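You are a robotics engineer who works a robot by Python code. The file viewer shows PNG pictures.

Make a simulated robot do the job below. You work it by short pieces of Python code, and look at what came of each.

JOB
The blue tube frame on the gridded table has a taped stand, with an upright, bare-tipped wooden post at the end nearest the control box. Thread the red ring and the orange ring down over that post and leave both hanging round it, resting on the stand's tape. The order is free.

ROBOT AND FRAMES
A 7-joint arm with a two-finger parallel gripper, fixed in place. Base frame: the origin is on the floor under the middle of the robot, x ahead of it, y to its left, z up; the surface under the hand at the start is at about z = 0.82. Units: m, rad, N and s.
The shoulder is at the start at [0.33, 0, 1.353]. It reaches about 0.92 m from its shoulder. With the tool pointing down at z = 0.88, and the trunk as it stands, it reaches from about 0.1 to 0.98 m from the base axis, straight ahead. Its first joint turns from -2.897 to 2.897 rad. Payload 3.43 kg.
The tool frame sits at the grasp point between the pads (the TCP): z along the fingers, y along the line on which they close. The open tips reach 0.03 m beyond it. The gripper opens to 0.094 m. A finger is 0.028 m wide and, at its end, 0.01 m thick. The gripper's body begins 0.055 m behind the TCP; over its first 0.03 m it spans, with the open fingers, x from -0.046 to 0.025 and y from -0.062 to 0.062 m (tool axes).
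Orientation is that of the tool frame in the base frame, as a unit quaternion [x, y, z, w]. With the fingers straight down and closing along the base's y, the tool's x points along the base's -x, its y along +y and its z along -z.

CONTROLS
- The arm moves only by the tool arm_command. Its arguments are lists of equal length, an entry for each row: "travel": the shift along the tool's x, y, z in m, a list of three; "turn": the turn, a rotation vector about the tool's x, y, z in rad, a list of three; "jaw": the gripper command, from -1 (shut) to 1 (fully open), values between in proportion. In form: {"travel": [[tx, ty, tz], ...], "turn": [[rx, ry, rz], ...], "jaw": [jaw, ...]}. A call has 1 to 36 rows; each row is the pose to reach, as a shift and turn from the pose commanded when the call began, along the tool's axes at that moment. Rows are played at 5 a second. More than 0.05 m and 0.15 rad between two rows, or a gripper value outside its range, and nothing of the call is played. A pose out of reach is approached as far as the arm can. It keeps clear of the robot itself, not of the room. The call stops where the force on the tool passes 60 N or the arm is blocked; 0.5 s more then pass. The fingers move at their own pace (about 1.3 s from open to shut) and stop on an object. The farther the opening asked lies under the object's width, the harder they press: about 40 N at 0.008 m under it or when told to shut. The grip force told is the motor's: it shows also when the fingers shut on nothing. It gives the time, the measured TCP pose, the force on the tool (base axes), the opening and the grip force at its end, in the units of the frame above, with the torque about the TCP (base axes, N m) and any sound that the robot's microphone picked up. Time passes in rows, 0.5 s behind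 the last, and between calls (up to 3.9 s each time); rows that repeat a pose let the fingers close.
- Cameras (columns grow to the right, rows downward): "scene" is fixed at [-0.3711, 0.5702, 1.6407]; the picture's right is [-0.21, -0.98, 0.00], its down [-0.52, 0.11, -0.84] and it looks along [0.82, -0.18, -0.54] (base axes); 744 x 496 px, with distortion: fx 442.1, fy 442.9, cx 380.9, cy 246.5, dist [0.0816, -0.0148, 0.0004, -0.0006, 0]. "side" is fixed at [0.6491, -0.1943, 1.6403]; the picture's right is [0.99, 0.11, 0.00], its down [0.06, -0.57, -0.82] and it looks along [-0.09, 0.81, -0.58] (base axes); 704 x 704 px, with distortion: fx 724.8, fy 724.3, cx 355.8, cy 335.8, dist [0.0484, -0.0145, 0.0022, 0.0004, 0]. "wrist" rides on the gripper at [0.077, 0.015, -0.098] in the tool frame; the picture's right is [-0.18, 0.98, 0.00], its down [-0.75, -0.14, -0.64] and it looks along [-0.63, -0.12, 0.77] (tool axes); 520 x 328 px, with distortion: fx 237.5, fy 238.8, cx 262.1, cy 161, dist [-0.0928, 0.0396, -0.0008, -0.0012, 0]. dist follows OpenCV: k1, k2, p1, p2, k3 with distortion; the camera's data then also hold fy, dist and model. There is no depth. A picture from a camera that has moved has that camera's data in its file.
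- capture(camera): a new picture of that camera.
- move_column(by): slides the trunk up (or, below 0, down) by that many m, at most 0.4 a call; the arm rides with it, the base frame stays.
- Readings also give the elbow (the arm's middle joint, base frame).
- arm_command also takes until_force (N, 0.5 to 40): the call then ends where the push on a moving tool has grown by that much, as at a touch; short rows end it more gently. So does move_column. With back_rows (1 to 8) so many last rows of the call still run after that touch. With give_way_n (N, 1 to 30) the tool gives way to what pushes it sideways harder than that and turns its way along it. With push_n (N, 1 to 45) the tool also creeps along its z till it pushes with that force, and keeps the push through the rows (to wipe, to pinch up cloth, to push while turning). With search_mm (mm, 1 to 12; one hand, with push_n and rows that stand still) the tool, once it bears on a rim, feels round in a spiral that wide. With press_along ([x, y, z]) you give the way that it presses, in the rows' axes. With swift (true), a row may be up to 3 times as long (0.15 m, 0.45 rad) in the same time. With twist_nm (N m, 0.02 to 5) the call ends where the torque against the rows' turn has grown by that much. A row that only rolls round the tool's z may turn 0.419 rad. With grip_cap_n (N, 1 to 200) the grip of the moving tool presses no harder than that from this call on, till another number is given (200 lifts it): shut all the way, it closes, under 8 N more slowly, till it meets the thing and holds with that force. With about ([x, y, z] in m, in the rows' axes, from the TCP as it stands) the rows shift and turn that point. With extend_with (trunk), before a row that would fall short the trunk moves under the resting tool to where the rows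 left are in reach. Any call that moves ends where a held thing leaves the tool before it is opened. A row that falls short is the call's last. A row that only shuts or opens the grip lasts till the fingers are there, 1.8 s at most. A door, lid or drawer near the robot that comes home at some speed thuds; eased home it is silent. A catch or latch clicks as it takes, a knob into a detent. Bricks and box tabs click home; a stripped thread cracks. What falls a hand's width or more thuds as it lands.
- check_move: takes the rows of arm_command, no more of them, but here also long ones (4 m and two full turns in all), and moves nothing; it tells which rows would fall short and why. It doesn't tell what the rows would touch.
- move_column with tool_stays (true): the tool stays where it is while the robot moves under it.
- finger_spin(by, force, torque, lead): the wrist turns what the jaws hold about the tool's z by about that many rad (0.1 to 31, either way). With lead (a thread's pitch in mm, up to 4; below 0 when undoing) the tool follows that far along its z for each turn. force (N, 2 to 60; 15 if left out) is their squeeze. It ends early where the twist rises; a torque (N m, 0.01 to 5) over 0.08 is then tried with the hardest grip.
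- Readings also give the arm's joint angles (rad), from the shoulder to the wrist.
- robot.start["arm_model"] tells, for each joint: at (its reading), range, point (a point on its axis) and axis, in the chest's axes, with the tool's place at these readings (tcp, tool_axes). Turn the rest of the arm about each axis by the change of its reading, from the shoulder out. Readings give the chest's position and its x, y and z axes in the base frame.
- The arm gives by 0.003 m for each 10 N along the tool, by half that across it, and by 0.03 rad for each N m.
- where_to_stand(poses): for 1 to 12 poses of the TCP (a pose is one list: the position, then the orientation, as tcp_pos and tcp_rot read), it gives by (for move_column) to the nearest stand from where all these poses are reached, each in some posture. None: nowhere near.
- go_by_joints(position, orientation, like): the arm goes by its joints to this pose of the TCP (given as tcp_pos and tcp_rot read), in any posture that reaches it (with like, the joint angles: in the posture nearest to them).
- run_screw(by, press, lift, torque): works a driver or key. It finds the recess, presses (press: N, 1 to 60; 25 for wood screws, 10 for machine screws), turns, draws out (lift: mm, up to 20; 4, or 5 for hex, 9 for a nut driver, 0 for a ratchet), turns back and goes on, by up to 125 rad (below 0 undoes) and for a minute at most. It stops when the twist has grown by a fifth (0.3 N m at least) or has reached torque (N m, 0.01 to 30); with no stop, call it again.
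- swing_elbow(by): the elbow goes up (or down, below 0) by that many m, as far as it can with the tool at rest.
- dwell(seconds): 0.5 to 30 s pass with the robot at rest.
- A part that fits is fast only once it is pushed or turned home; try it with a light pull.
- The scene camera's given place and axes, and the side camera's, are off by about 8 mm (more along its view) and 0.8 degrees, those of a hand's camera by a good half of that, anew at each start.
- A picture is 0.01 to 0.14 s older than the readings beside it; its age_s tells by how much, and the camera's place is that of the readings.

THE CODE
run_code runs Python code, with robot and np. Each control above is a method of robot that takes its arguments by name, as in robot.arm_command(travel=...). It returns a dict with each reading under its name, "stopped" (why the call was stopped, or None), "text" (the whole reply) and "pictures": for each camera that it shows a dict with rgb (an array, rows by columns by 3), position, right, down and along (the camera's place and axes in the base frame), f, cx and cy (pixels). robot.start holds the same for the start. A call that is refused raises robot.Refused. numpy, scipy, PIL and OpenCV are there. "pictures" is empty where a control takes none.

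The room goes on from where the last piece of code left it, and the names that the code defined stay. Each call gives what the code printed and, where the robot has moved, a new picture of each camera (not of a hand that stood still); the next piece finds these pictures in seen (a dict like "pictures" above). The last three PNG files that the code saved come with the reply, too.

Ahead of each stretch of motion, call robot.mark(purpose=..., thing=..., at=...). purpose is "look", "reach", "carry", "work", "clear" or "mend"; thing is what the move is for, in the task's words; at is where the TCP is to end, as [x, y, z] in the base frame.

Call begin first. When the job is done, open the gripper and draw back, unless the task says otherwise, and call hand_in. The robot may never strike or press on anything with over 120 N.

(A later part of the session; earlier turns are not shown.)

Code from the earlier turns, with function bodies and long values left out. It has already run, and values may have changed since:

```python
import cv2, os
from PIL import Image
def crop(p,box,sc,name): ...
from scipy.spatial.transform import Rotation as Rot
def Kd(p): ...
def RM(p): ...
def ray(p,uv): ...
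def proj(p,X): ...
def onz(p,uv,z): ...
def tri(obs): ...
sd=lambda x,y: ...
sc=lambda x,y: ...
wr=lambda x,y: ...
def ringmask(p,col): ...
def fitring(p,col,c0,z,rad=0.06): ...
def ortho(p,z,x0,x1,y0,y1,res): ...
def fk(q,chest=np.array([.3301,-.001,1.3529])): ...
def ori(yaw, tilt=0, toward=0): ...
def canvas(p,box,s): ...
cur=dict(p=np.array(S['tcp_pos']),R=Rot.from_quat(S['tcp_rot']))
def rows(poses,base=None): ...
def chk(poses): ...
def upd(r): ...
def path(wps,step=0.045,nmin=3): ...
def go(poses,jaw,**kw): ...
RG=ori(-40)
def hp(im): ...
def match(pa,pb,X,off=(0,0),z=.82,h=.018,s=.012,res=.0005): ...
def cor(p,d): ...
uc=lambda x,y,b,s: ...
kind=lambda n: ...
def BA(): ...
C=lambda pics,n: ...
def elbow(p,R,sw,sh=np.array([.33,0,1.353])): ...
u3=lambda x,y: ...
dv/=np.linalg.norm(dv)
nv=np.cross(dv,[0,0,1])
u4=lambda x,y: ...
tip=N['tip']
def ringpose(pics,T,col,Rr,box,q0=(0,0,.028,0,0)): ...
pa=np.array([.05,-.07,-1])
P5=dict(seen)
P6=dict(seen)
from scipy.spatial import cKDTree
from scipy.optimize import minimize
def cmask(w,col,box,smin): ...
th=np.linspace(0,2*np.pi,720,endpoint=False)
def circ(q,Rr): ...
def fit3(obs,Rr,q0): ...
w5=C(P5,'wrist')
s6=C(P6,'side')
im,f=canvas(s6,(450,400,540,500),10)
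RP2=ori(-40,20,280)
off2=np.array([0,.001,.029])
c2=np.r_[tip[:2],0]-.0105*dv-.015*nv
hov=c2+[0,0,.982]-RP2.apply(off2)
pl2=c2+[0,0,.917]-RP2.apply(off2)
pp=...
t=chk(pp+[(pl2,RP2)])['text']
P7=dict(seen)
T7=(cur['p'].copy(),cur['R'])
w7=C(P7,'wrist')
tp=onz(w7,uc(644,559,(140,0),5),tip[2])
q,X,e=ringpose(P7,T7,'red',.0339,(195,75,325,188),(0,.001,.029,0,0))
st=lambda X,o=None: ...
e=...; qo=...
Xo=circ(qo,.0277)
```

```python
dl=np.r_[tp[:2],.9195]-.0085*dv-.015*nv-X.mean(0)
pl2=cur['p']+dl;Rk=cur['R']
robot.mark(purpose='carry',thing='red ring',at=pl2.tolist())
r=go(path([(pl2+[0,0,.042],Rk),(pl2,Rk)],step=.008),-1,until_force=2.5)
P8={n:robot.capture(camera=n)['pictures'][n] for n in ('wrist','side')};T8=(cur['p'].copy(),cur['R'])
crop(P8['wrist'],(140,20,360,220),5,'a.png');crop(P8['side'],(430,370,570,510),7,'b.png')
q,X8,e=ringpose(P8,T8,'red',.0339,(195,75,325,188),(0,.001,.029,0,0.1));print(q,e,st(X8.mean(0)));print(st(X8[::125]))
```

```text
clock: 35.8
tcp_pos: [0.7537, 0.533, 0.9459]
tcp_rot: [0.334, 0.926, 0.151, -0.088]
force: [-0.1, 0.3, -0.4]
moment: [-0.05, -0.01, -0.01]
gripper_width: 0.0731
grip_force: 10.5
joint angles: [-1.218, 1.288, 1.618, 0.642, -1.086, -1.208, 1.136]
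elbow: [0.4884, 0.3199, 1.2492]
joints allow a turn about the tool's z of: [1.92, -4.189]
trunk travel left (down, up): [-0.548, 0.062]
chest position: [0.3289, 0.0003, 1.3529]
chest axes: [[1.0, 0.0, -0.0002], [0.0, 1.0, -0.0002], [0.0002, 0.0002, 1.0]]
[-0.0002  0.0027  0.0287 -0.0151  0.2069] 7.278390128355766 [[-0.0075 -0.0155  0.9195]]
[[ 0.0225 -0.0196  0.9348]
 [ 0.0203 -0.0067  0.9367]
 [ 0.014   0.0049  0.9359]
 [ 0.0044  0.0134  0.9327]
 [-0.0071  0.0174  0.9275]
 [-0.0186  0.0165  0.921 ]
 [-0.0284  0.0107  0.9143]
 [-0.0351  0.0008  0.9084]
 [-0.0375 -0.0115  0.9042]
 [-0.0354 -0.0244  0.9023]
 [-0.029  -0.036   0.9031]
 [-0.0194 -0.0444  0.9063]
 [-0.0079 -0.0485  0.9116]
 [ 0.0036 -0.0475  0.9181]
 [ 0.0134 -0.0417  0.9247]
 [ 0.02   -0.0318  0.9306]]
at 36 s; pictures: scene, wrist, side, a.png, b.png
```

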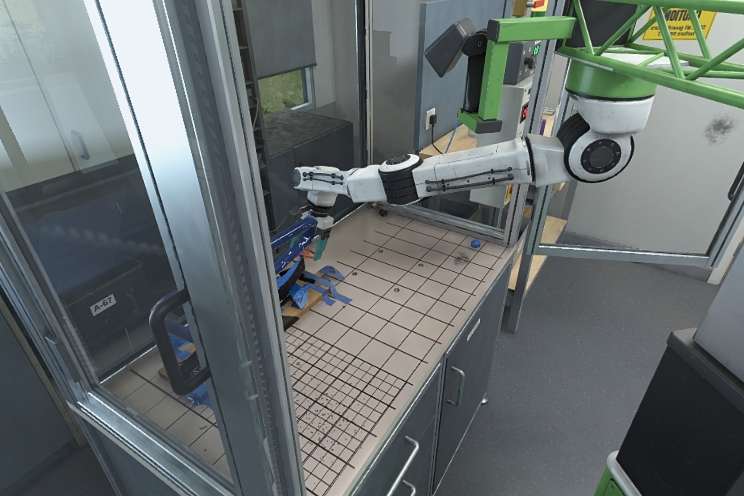

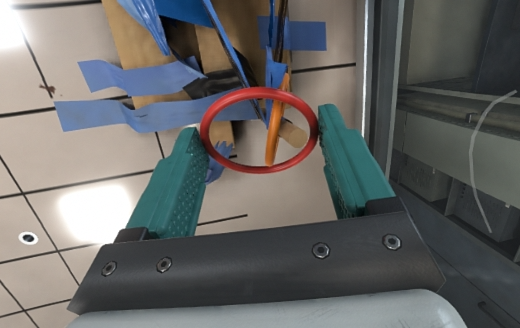

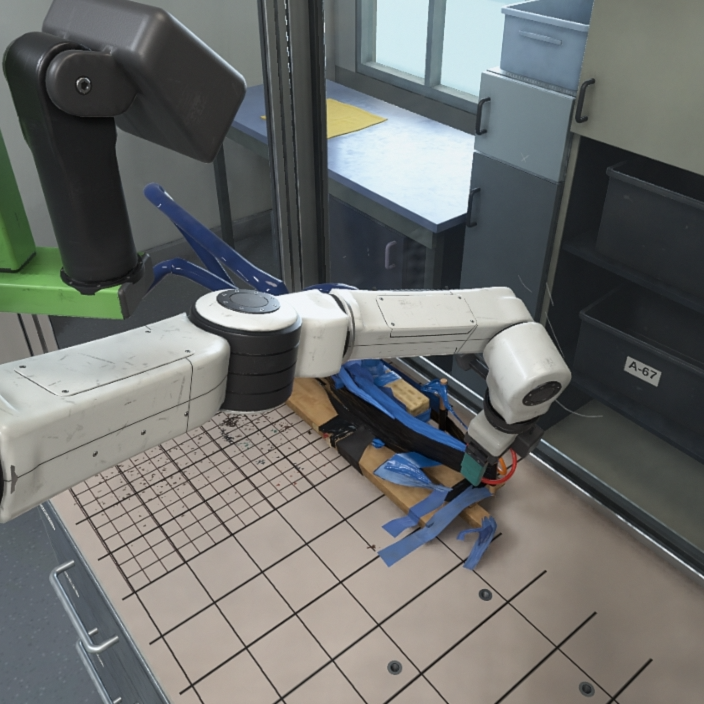

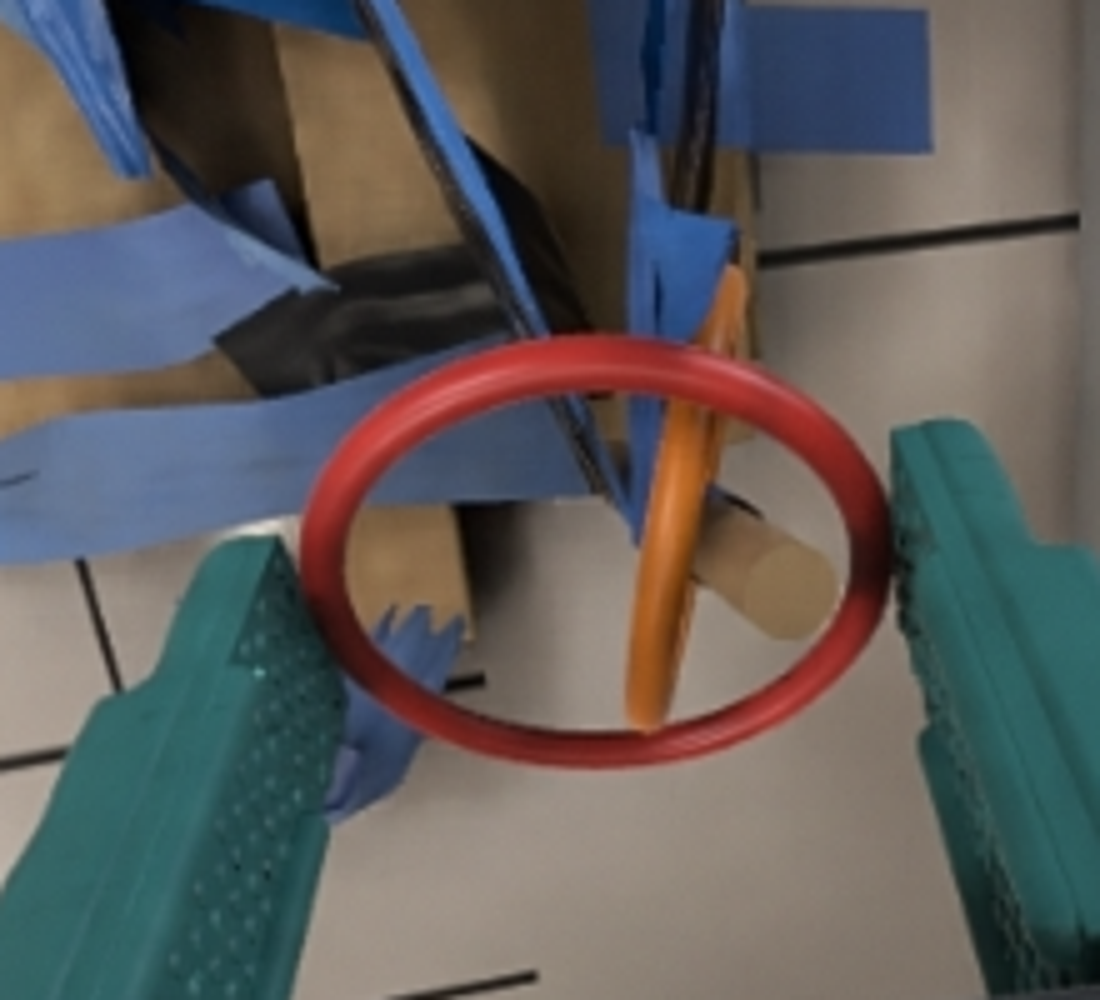

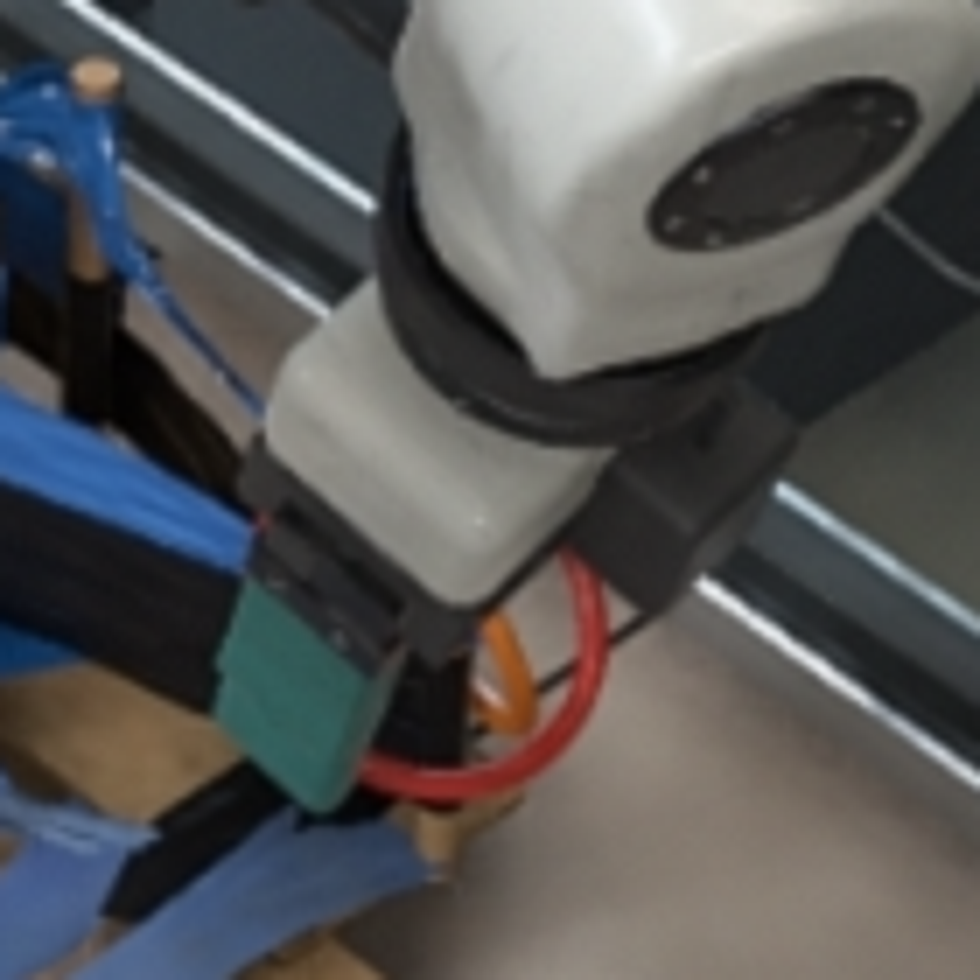

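```python
robot.mark(purpose='clear',thing='red ring',at=(cur['p']+[-.02,-.03,.1]).tolist())
r=go([(cur['p'],cur['R'])]*3,[.64,.8,1])
P9={n:robot.capture(camera=n)['pictures'][n] for n in ('wrist','side')}
crop(P9['wrist'],(140,20,360,220),5,'a.png');crop(P9['side'],(430,380,570,520),7,'b.png')
```

```text
clock: 37.4
tcp_pos: [0.754, 0.5326, 0.9455]
tcp_rot: [0.334, 0.926, 0.15, -0.088]
force: [1.4, -0.3, 0.2]
mean force: [-0.01, 0.18, -0.15]
moment: [0.01, -0.02, -0.01]
gripper_width: 0.0945
grip_force: 0.0
joint angles: [-1.216, 1.286, 1.618, 0.642, -1.084, -1.208, 1.136]
elbow: [0.4861, 0.3175, 1.2478]
joints allow a turn about the tool's z of: [1.92, -4.189]
trunk travel left (down, up): [-0.548, 0.062]
chest position: [0.3288, 0.0003, 1.3529]
chest axes: [[1.0, 0.0, -0.0002], [0.0, 1.0, -0.0002], [0.0002, 0.0002, 1.0]]
at 37 s; pictures: scene, wrist, side, a.png, b.png
```

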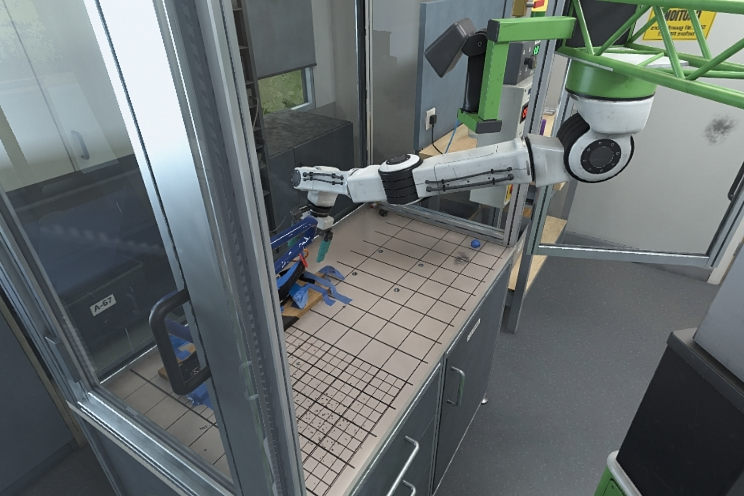

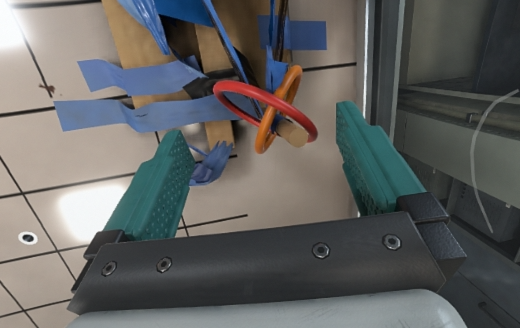

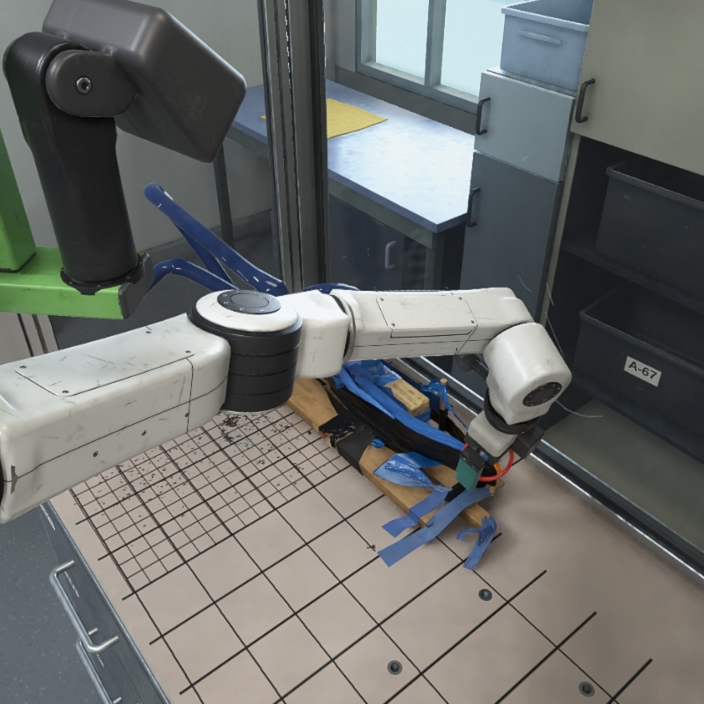

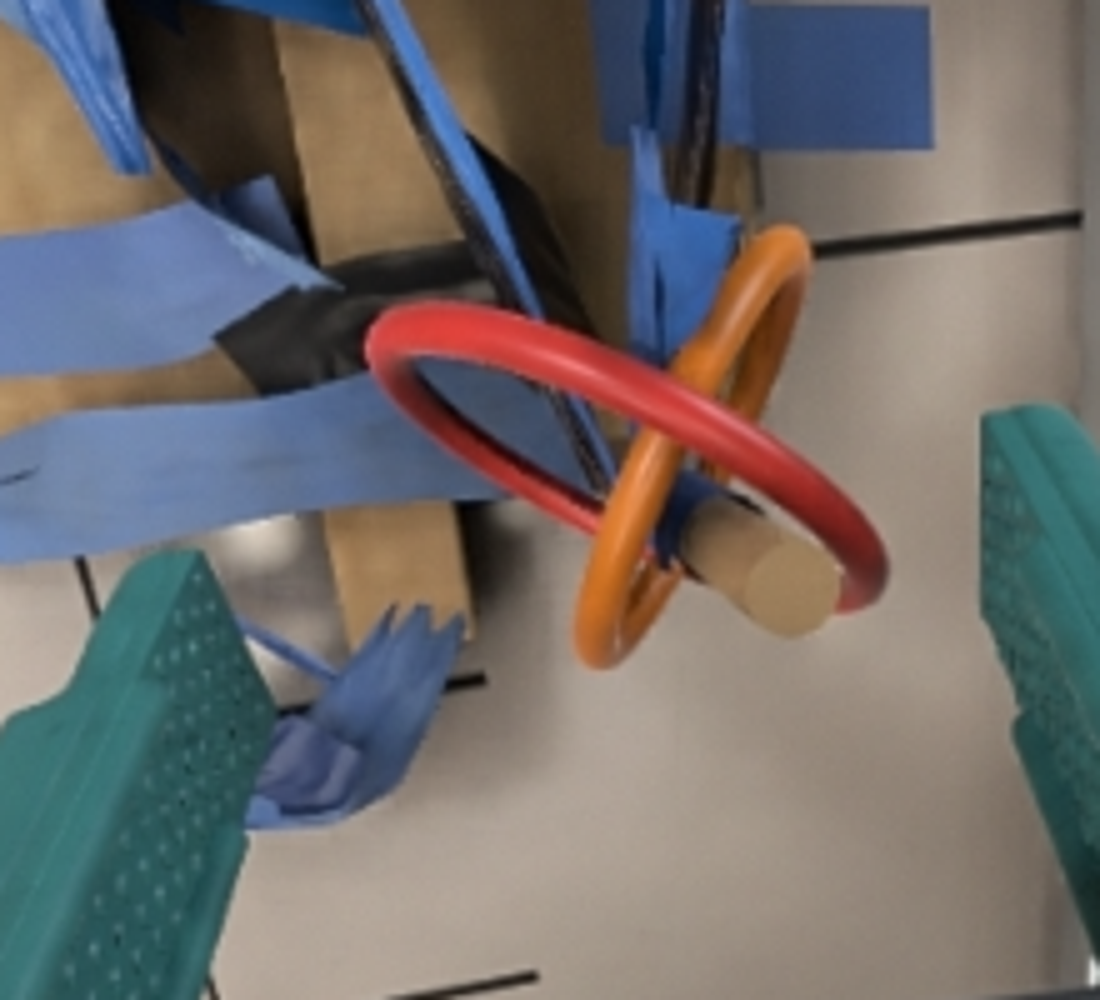

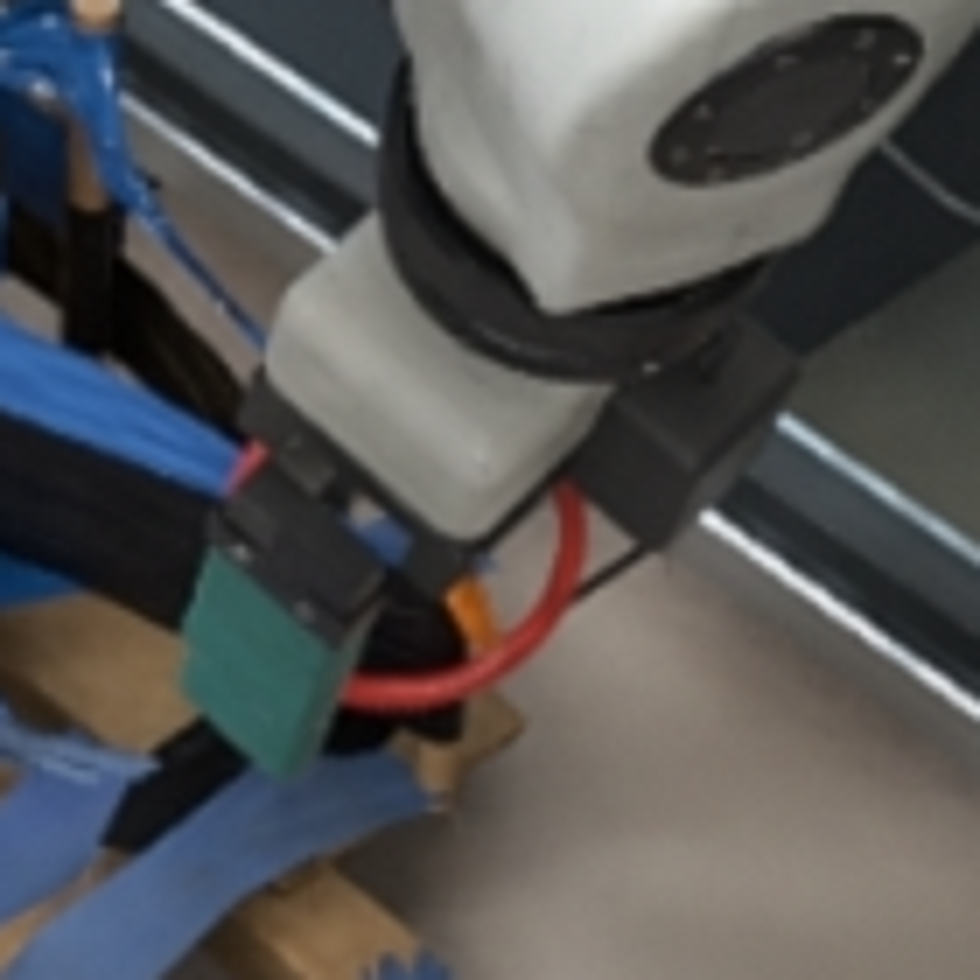

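```python
Rk=cur['R'];end=np.array([.715,.47,1.11])
pp=path([(cur['p']+[.001,-.006,.06],Rk),(end,Rk)],step=.028)
t=chk(pp)['text'];print(t)
robot.mark(purpose='clear',thing='red ring',at=end.tolist())
r=go(pp,1)
PA={n:robot.capture(camera=n)['pictures'][n] for n in ('wrist','side','scene')}
crop(PA['wrist'],(220,20,340,130),8,'a.png');crop(PA['side'],(445,400,540,505),10,'b.png');crop(PA['scene'],(280,230,330,290),14,'c.png')
```

```text
every row is in reach
clock: 40.0
tcp_pos: [0.7144, 0.4702, 1.1112]
tcp_rot: [0.334, 0.926, 0.151, -0.088]
force: [0.1, -1.2, -0.4]
moment: [0.01, -0.02, -0.01]
gripper_width: 0.0945
grip_force: 0.0
joint angles: [-1.487, 1.435, 1.454, 1.319, -1.058, -1.644, 0.902]
elbow: [0.3954, 0.3618, 1.3077]
joints allow a turn about the tool's z of: [0.0, -4.189]
trunk travel left (down, up): [-0.548, 0.062]
chest position: [0.3287, 0.0003, 1.3526]
chest axes: [[1.0, 0.0, -0.0001], [0.0, 1.0, -0.0002], [0.0001, 0.0002, 1.0]]
at 40 s; pictures: scene, wrist, side, a.png, b.png, c.png
```

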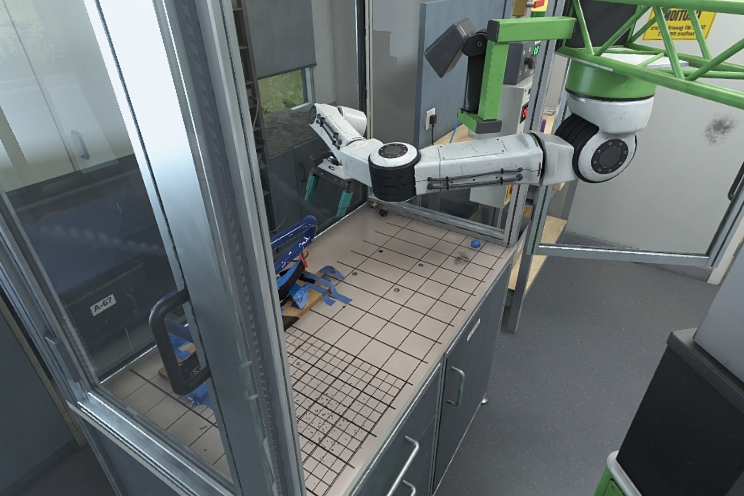

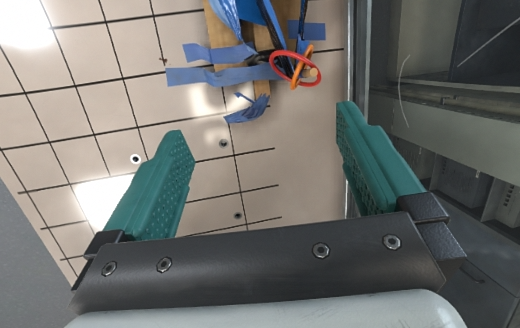

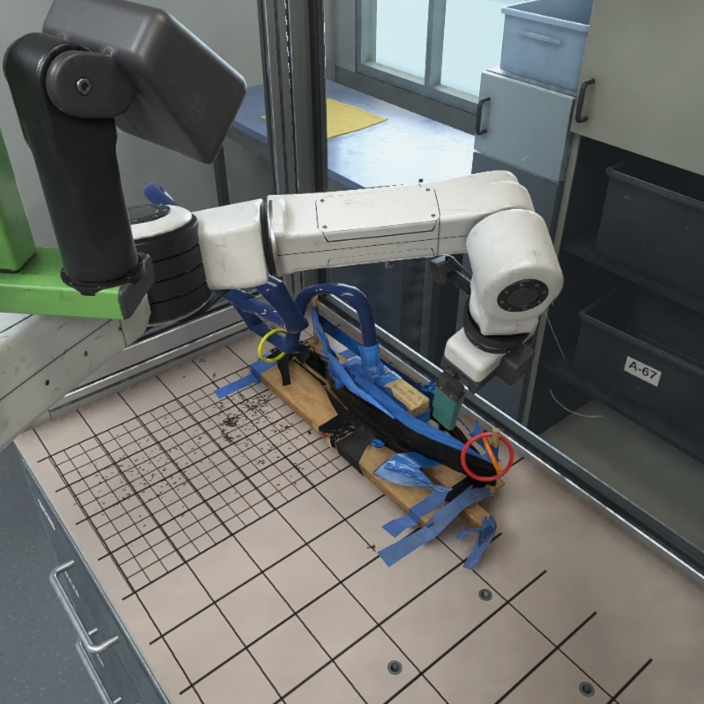

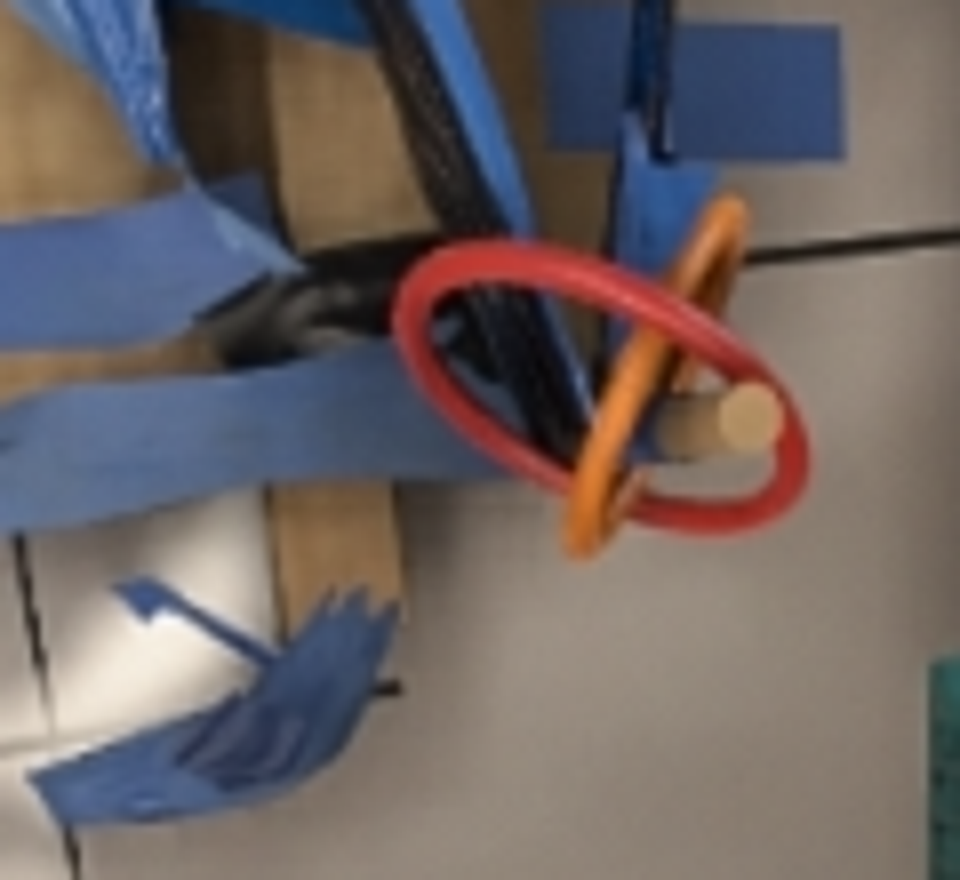

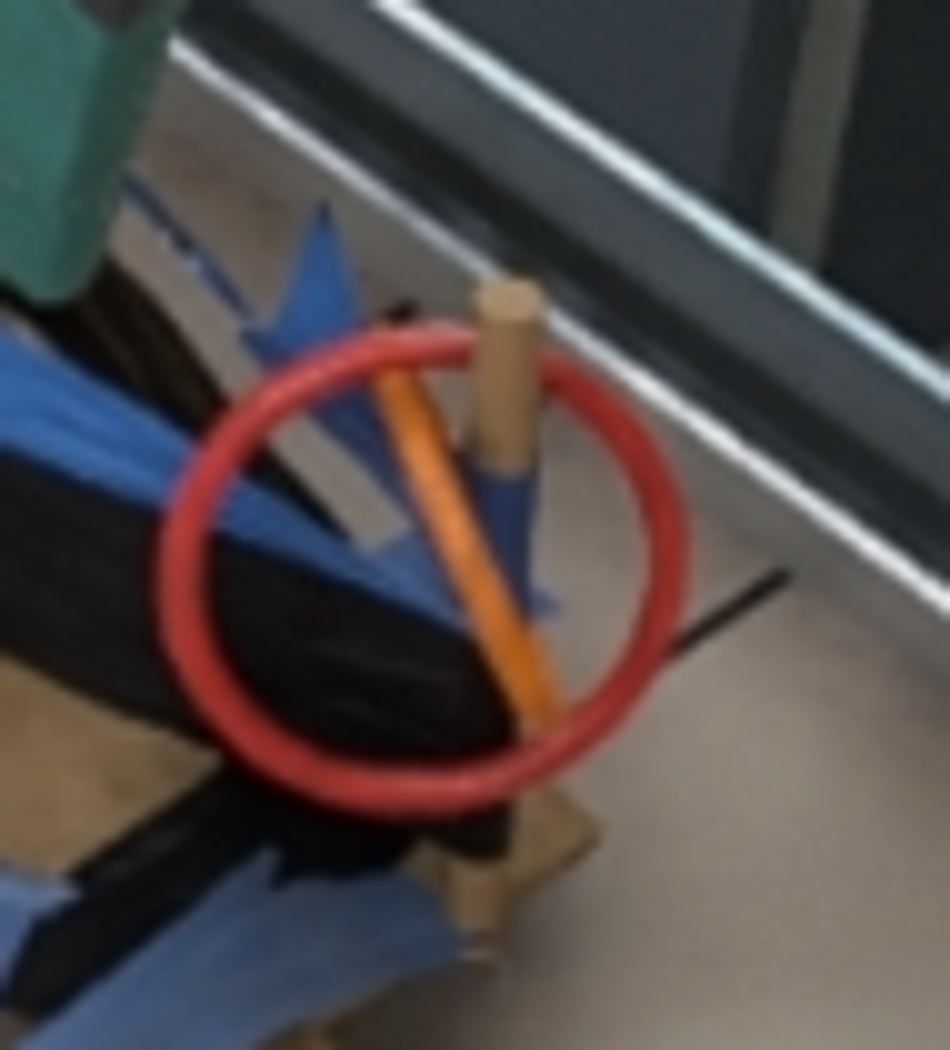

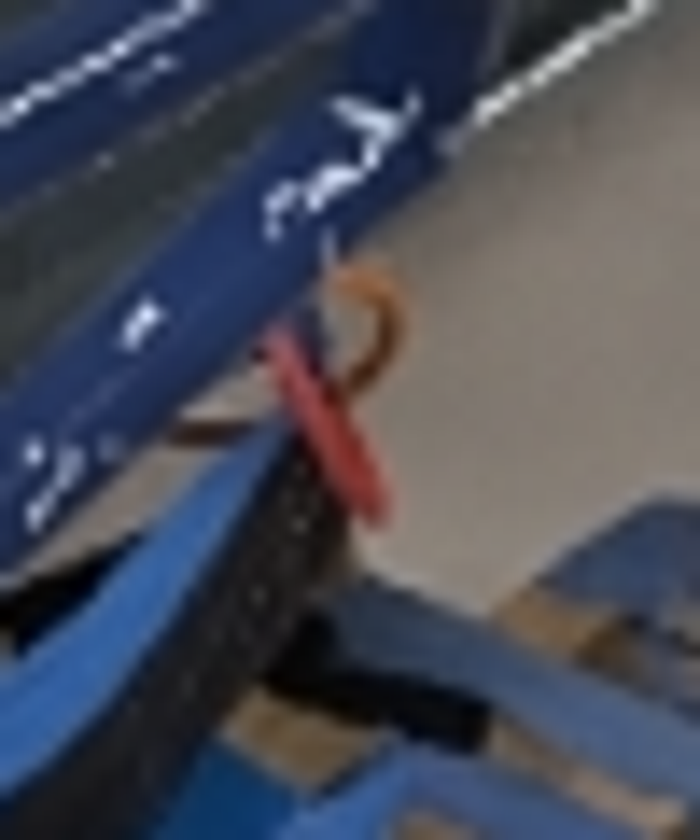

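```python
w9=C(P9,'wrist');wA=C(PA,'wrist');sA=C(PA,'side')
qr,e=fit3([(w9,cmask(w9,'red',(205,70,325,150),120),1),(wA,cmask(wA,'red',(260,40,330,95),120),3),(sA,cmask(sA,'red',(455,428,520,486),110),6)],.0339,np.array([.752,.548,.914,.7,.3]));Xr=circ(qr,.0339);print(qr,e)
qo2,e=fit3([(w9,cmask(w9,'orange',(250,60,305,160),175),1),(wA,cmask(wA,'orange',(285,40,318,95),165),3),(sA,cmask(sA,'orange',(478,432,510,478),160),6)],.0277,qo);Xo=circ(qo2,.0277);print(qo2,e)
for nm,Y in [('red',Xr),('orange',Xo)]:
    c=Y.mean(0);n=np.cross(Y[0]-c,Y[180]-c);n/=np.linalg.norm(n);n*=np.sign(n[2]);hit=tp+pa*((c-tp)@n)/(pa@n)
    u=pa/np.linalg.norm(pa);dp=np.linalg.norm(np.cross(Y-tp,u),axis=1)
    print(nm,'centre',st(c),'tilt',np.degrees(np.arccos(n[2])),'post hit',st(hit),np.linalg.norm(hit-c),'min dist to post axis',dp.min(),st(Y[dp.argmin()]))
d=np.linalg.norm(Xr[:,None]-Xo[None],axis=2).min(1)
print(np.c_[st(Xr),d][::20]);print(st(Xo)[::30])
# band top edge
for a in [(445,600),(330,555),(230,505)]:
    o,v=ray(sA,uc(a[0],a[1],(445,400),10))
    o2,v1=ray(w9,uc(610,480,(140,20),5));_,v2=ray(w9,uc(470,160,(140,20),5));nn=np.cross(v1,v2)
    print('band',st(o+v*((o2-o)@nn)/(v@nn)))
```

```text
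[0.7508 0.5567 0.9059 1.2162 0.1426] 25.020467926903077
[ 0.7577  0.5648  0.9037 -0.247   1.1185] 18.68815643902054
red centre [[ 0.0029 -0.0086  0.9059]] tilt 70.16264965311723 post hit [[-0.0042 -0.0009  0.9049]] 0.010546432353562877 min dist to post axis 0.008186026075570736 [[-0.0134 -0.006   0.8763]]
orange centre [[0.0033 0.0021 0.9037]] tilt 65.63128200540116 post hit [[-0.0047 -0.001   0.8992]] 0.009693624251505528 min dist to post axis 0.007884934674992527 [[-0.0117  0.0043  0.8806]]
[[-0.0201  0.016   0.9022  0.0248]
 [-0.0187  0.0175  0.9077  0.0295]
 [-0.0166  0.0181  0.9132  0.0333]
 [-0.014   0.018   0.9185  0.0343]
 [-0.0108  0.017   0.9234  0.0319]
 [-0.0072  0.0152  0.9278  0.0282]
 [-0.0033  0.0128  0.9315  0.0241]
 [ 0.0008  0.0096  0.9344  0.0198]
 [ 0.0049  0.006   0.9365  0.0156]
 [ 0.009   0.0019  0.9376  0.0119]
 [ 0.0129 -0.0026  0.9377  0.0093]
 [ 0.0165 -0.0072  0.9369  0.0092]
 [ 0.0197 -0.0119  0.9352  0.0116]
 [ 0.0224 -0.0164  0.9326  0.0153]
 [ 0.0244 -0.0207  0.9291  0.0195]
 [ 0.0259 -0.0247  0.925   0.0238]
 [ 0.0266 -0.0282  0.9202  0.0281]
 [ 0.0266 -0.031   0.9151  0.0322]
 [ 0.0259 -0.0332  0.9096  0.0361]
 [ 0.0245 -0.0347  0.9041  0.0395]
 [ 0.0224 -0.0353  0.8986  0.0424]
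 [ 0.0198 -0.0352  0.8933  0.0442]
 [ 0.0166 -0.0342  0.8884  0.0441]
 [ 0.013  -0.0324  0.884   0.0419]
 [ 0.0092 -0.03    0.8803  0.0383]
 [ 0.0051 -0.0268  0.8774  0.0341]
 [ 0.0009 -0.0232  0.8754  0.0295]
 [-0.0032 -0.019   0.8742  0.0246]
 [-0.0071 -0.0146  0.8741  0.0194]
 [-0.0107 -0.01    0.8749  0.0141]
 [-0.0138 -0.0053  0.8766  0.0089]
 [-0.0165 -0.0008  0.8793  0.0043]
 [-0.0186  0.0036  0.8827  0.0046]
 [-0.02    0.0075  0.8869  0.0093]
 [-0.0208  0.011   0.8916  0.0145]
 [-0.0208  0.0138  0.8967  0.0198]]
[[-0.008   0.0078  0.8791]
 [-0.0022  0.0121  0.8785]
 [ 0.0039  0.0158  0.8797]
 [ 0.01    0.0185  0.8825]
 [ 0.0156  0.0201  0.8867]
 [ 0.0204  0.0205  0.8921]
 [ 0.024   0.0196  0.8983]
 [ 0.0263  0.0175  0.9049]
 [ 0.0269  0.0144  0.9113]
 [ 0.026   0.0104  0.9173]
 [ 0.0234  0.0059  0.9224]
 [ 0.0196  0.0011  0.9261]
 [ 0.0146 -0.0036  0.9284]
 [ 0.0088 -0.008   0.9289]
 [ 0.0027 -0.0116  0.9278]
 [-0.0034 -0.0144  0.925 ]
 [-0.009  -0.016   0.9208]
 [-0.0138 -0.0163  0.9154]
 [-0.0174 -0.0154  0.9092]
 [-0.0197 -0.0134  0.9026]
 [-0.0203 -0.0102  0.8961]
 [-0.0194 -0.0063  0.8902]
 [-0.0169 -0.0017  0.8851]
 [-0.013   0.0031  0.8813]]
band [[-0.0015 -0.0091  0.9039]]
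band [[ 0.0157 -0.0133  0.9024]]
band [[ 0.0309 -0.0172  0.9032]]
at 40 s; pictures: none, as the robot has not moved
```

Request:
hand_in()

```text
Handed in.
```

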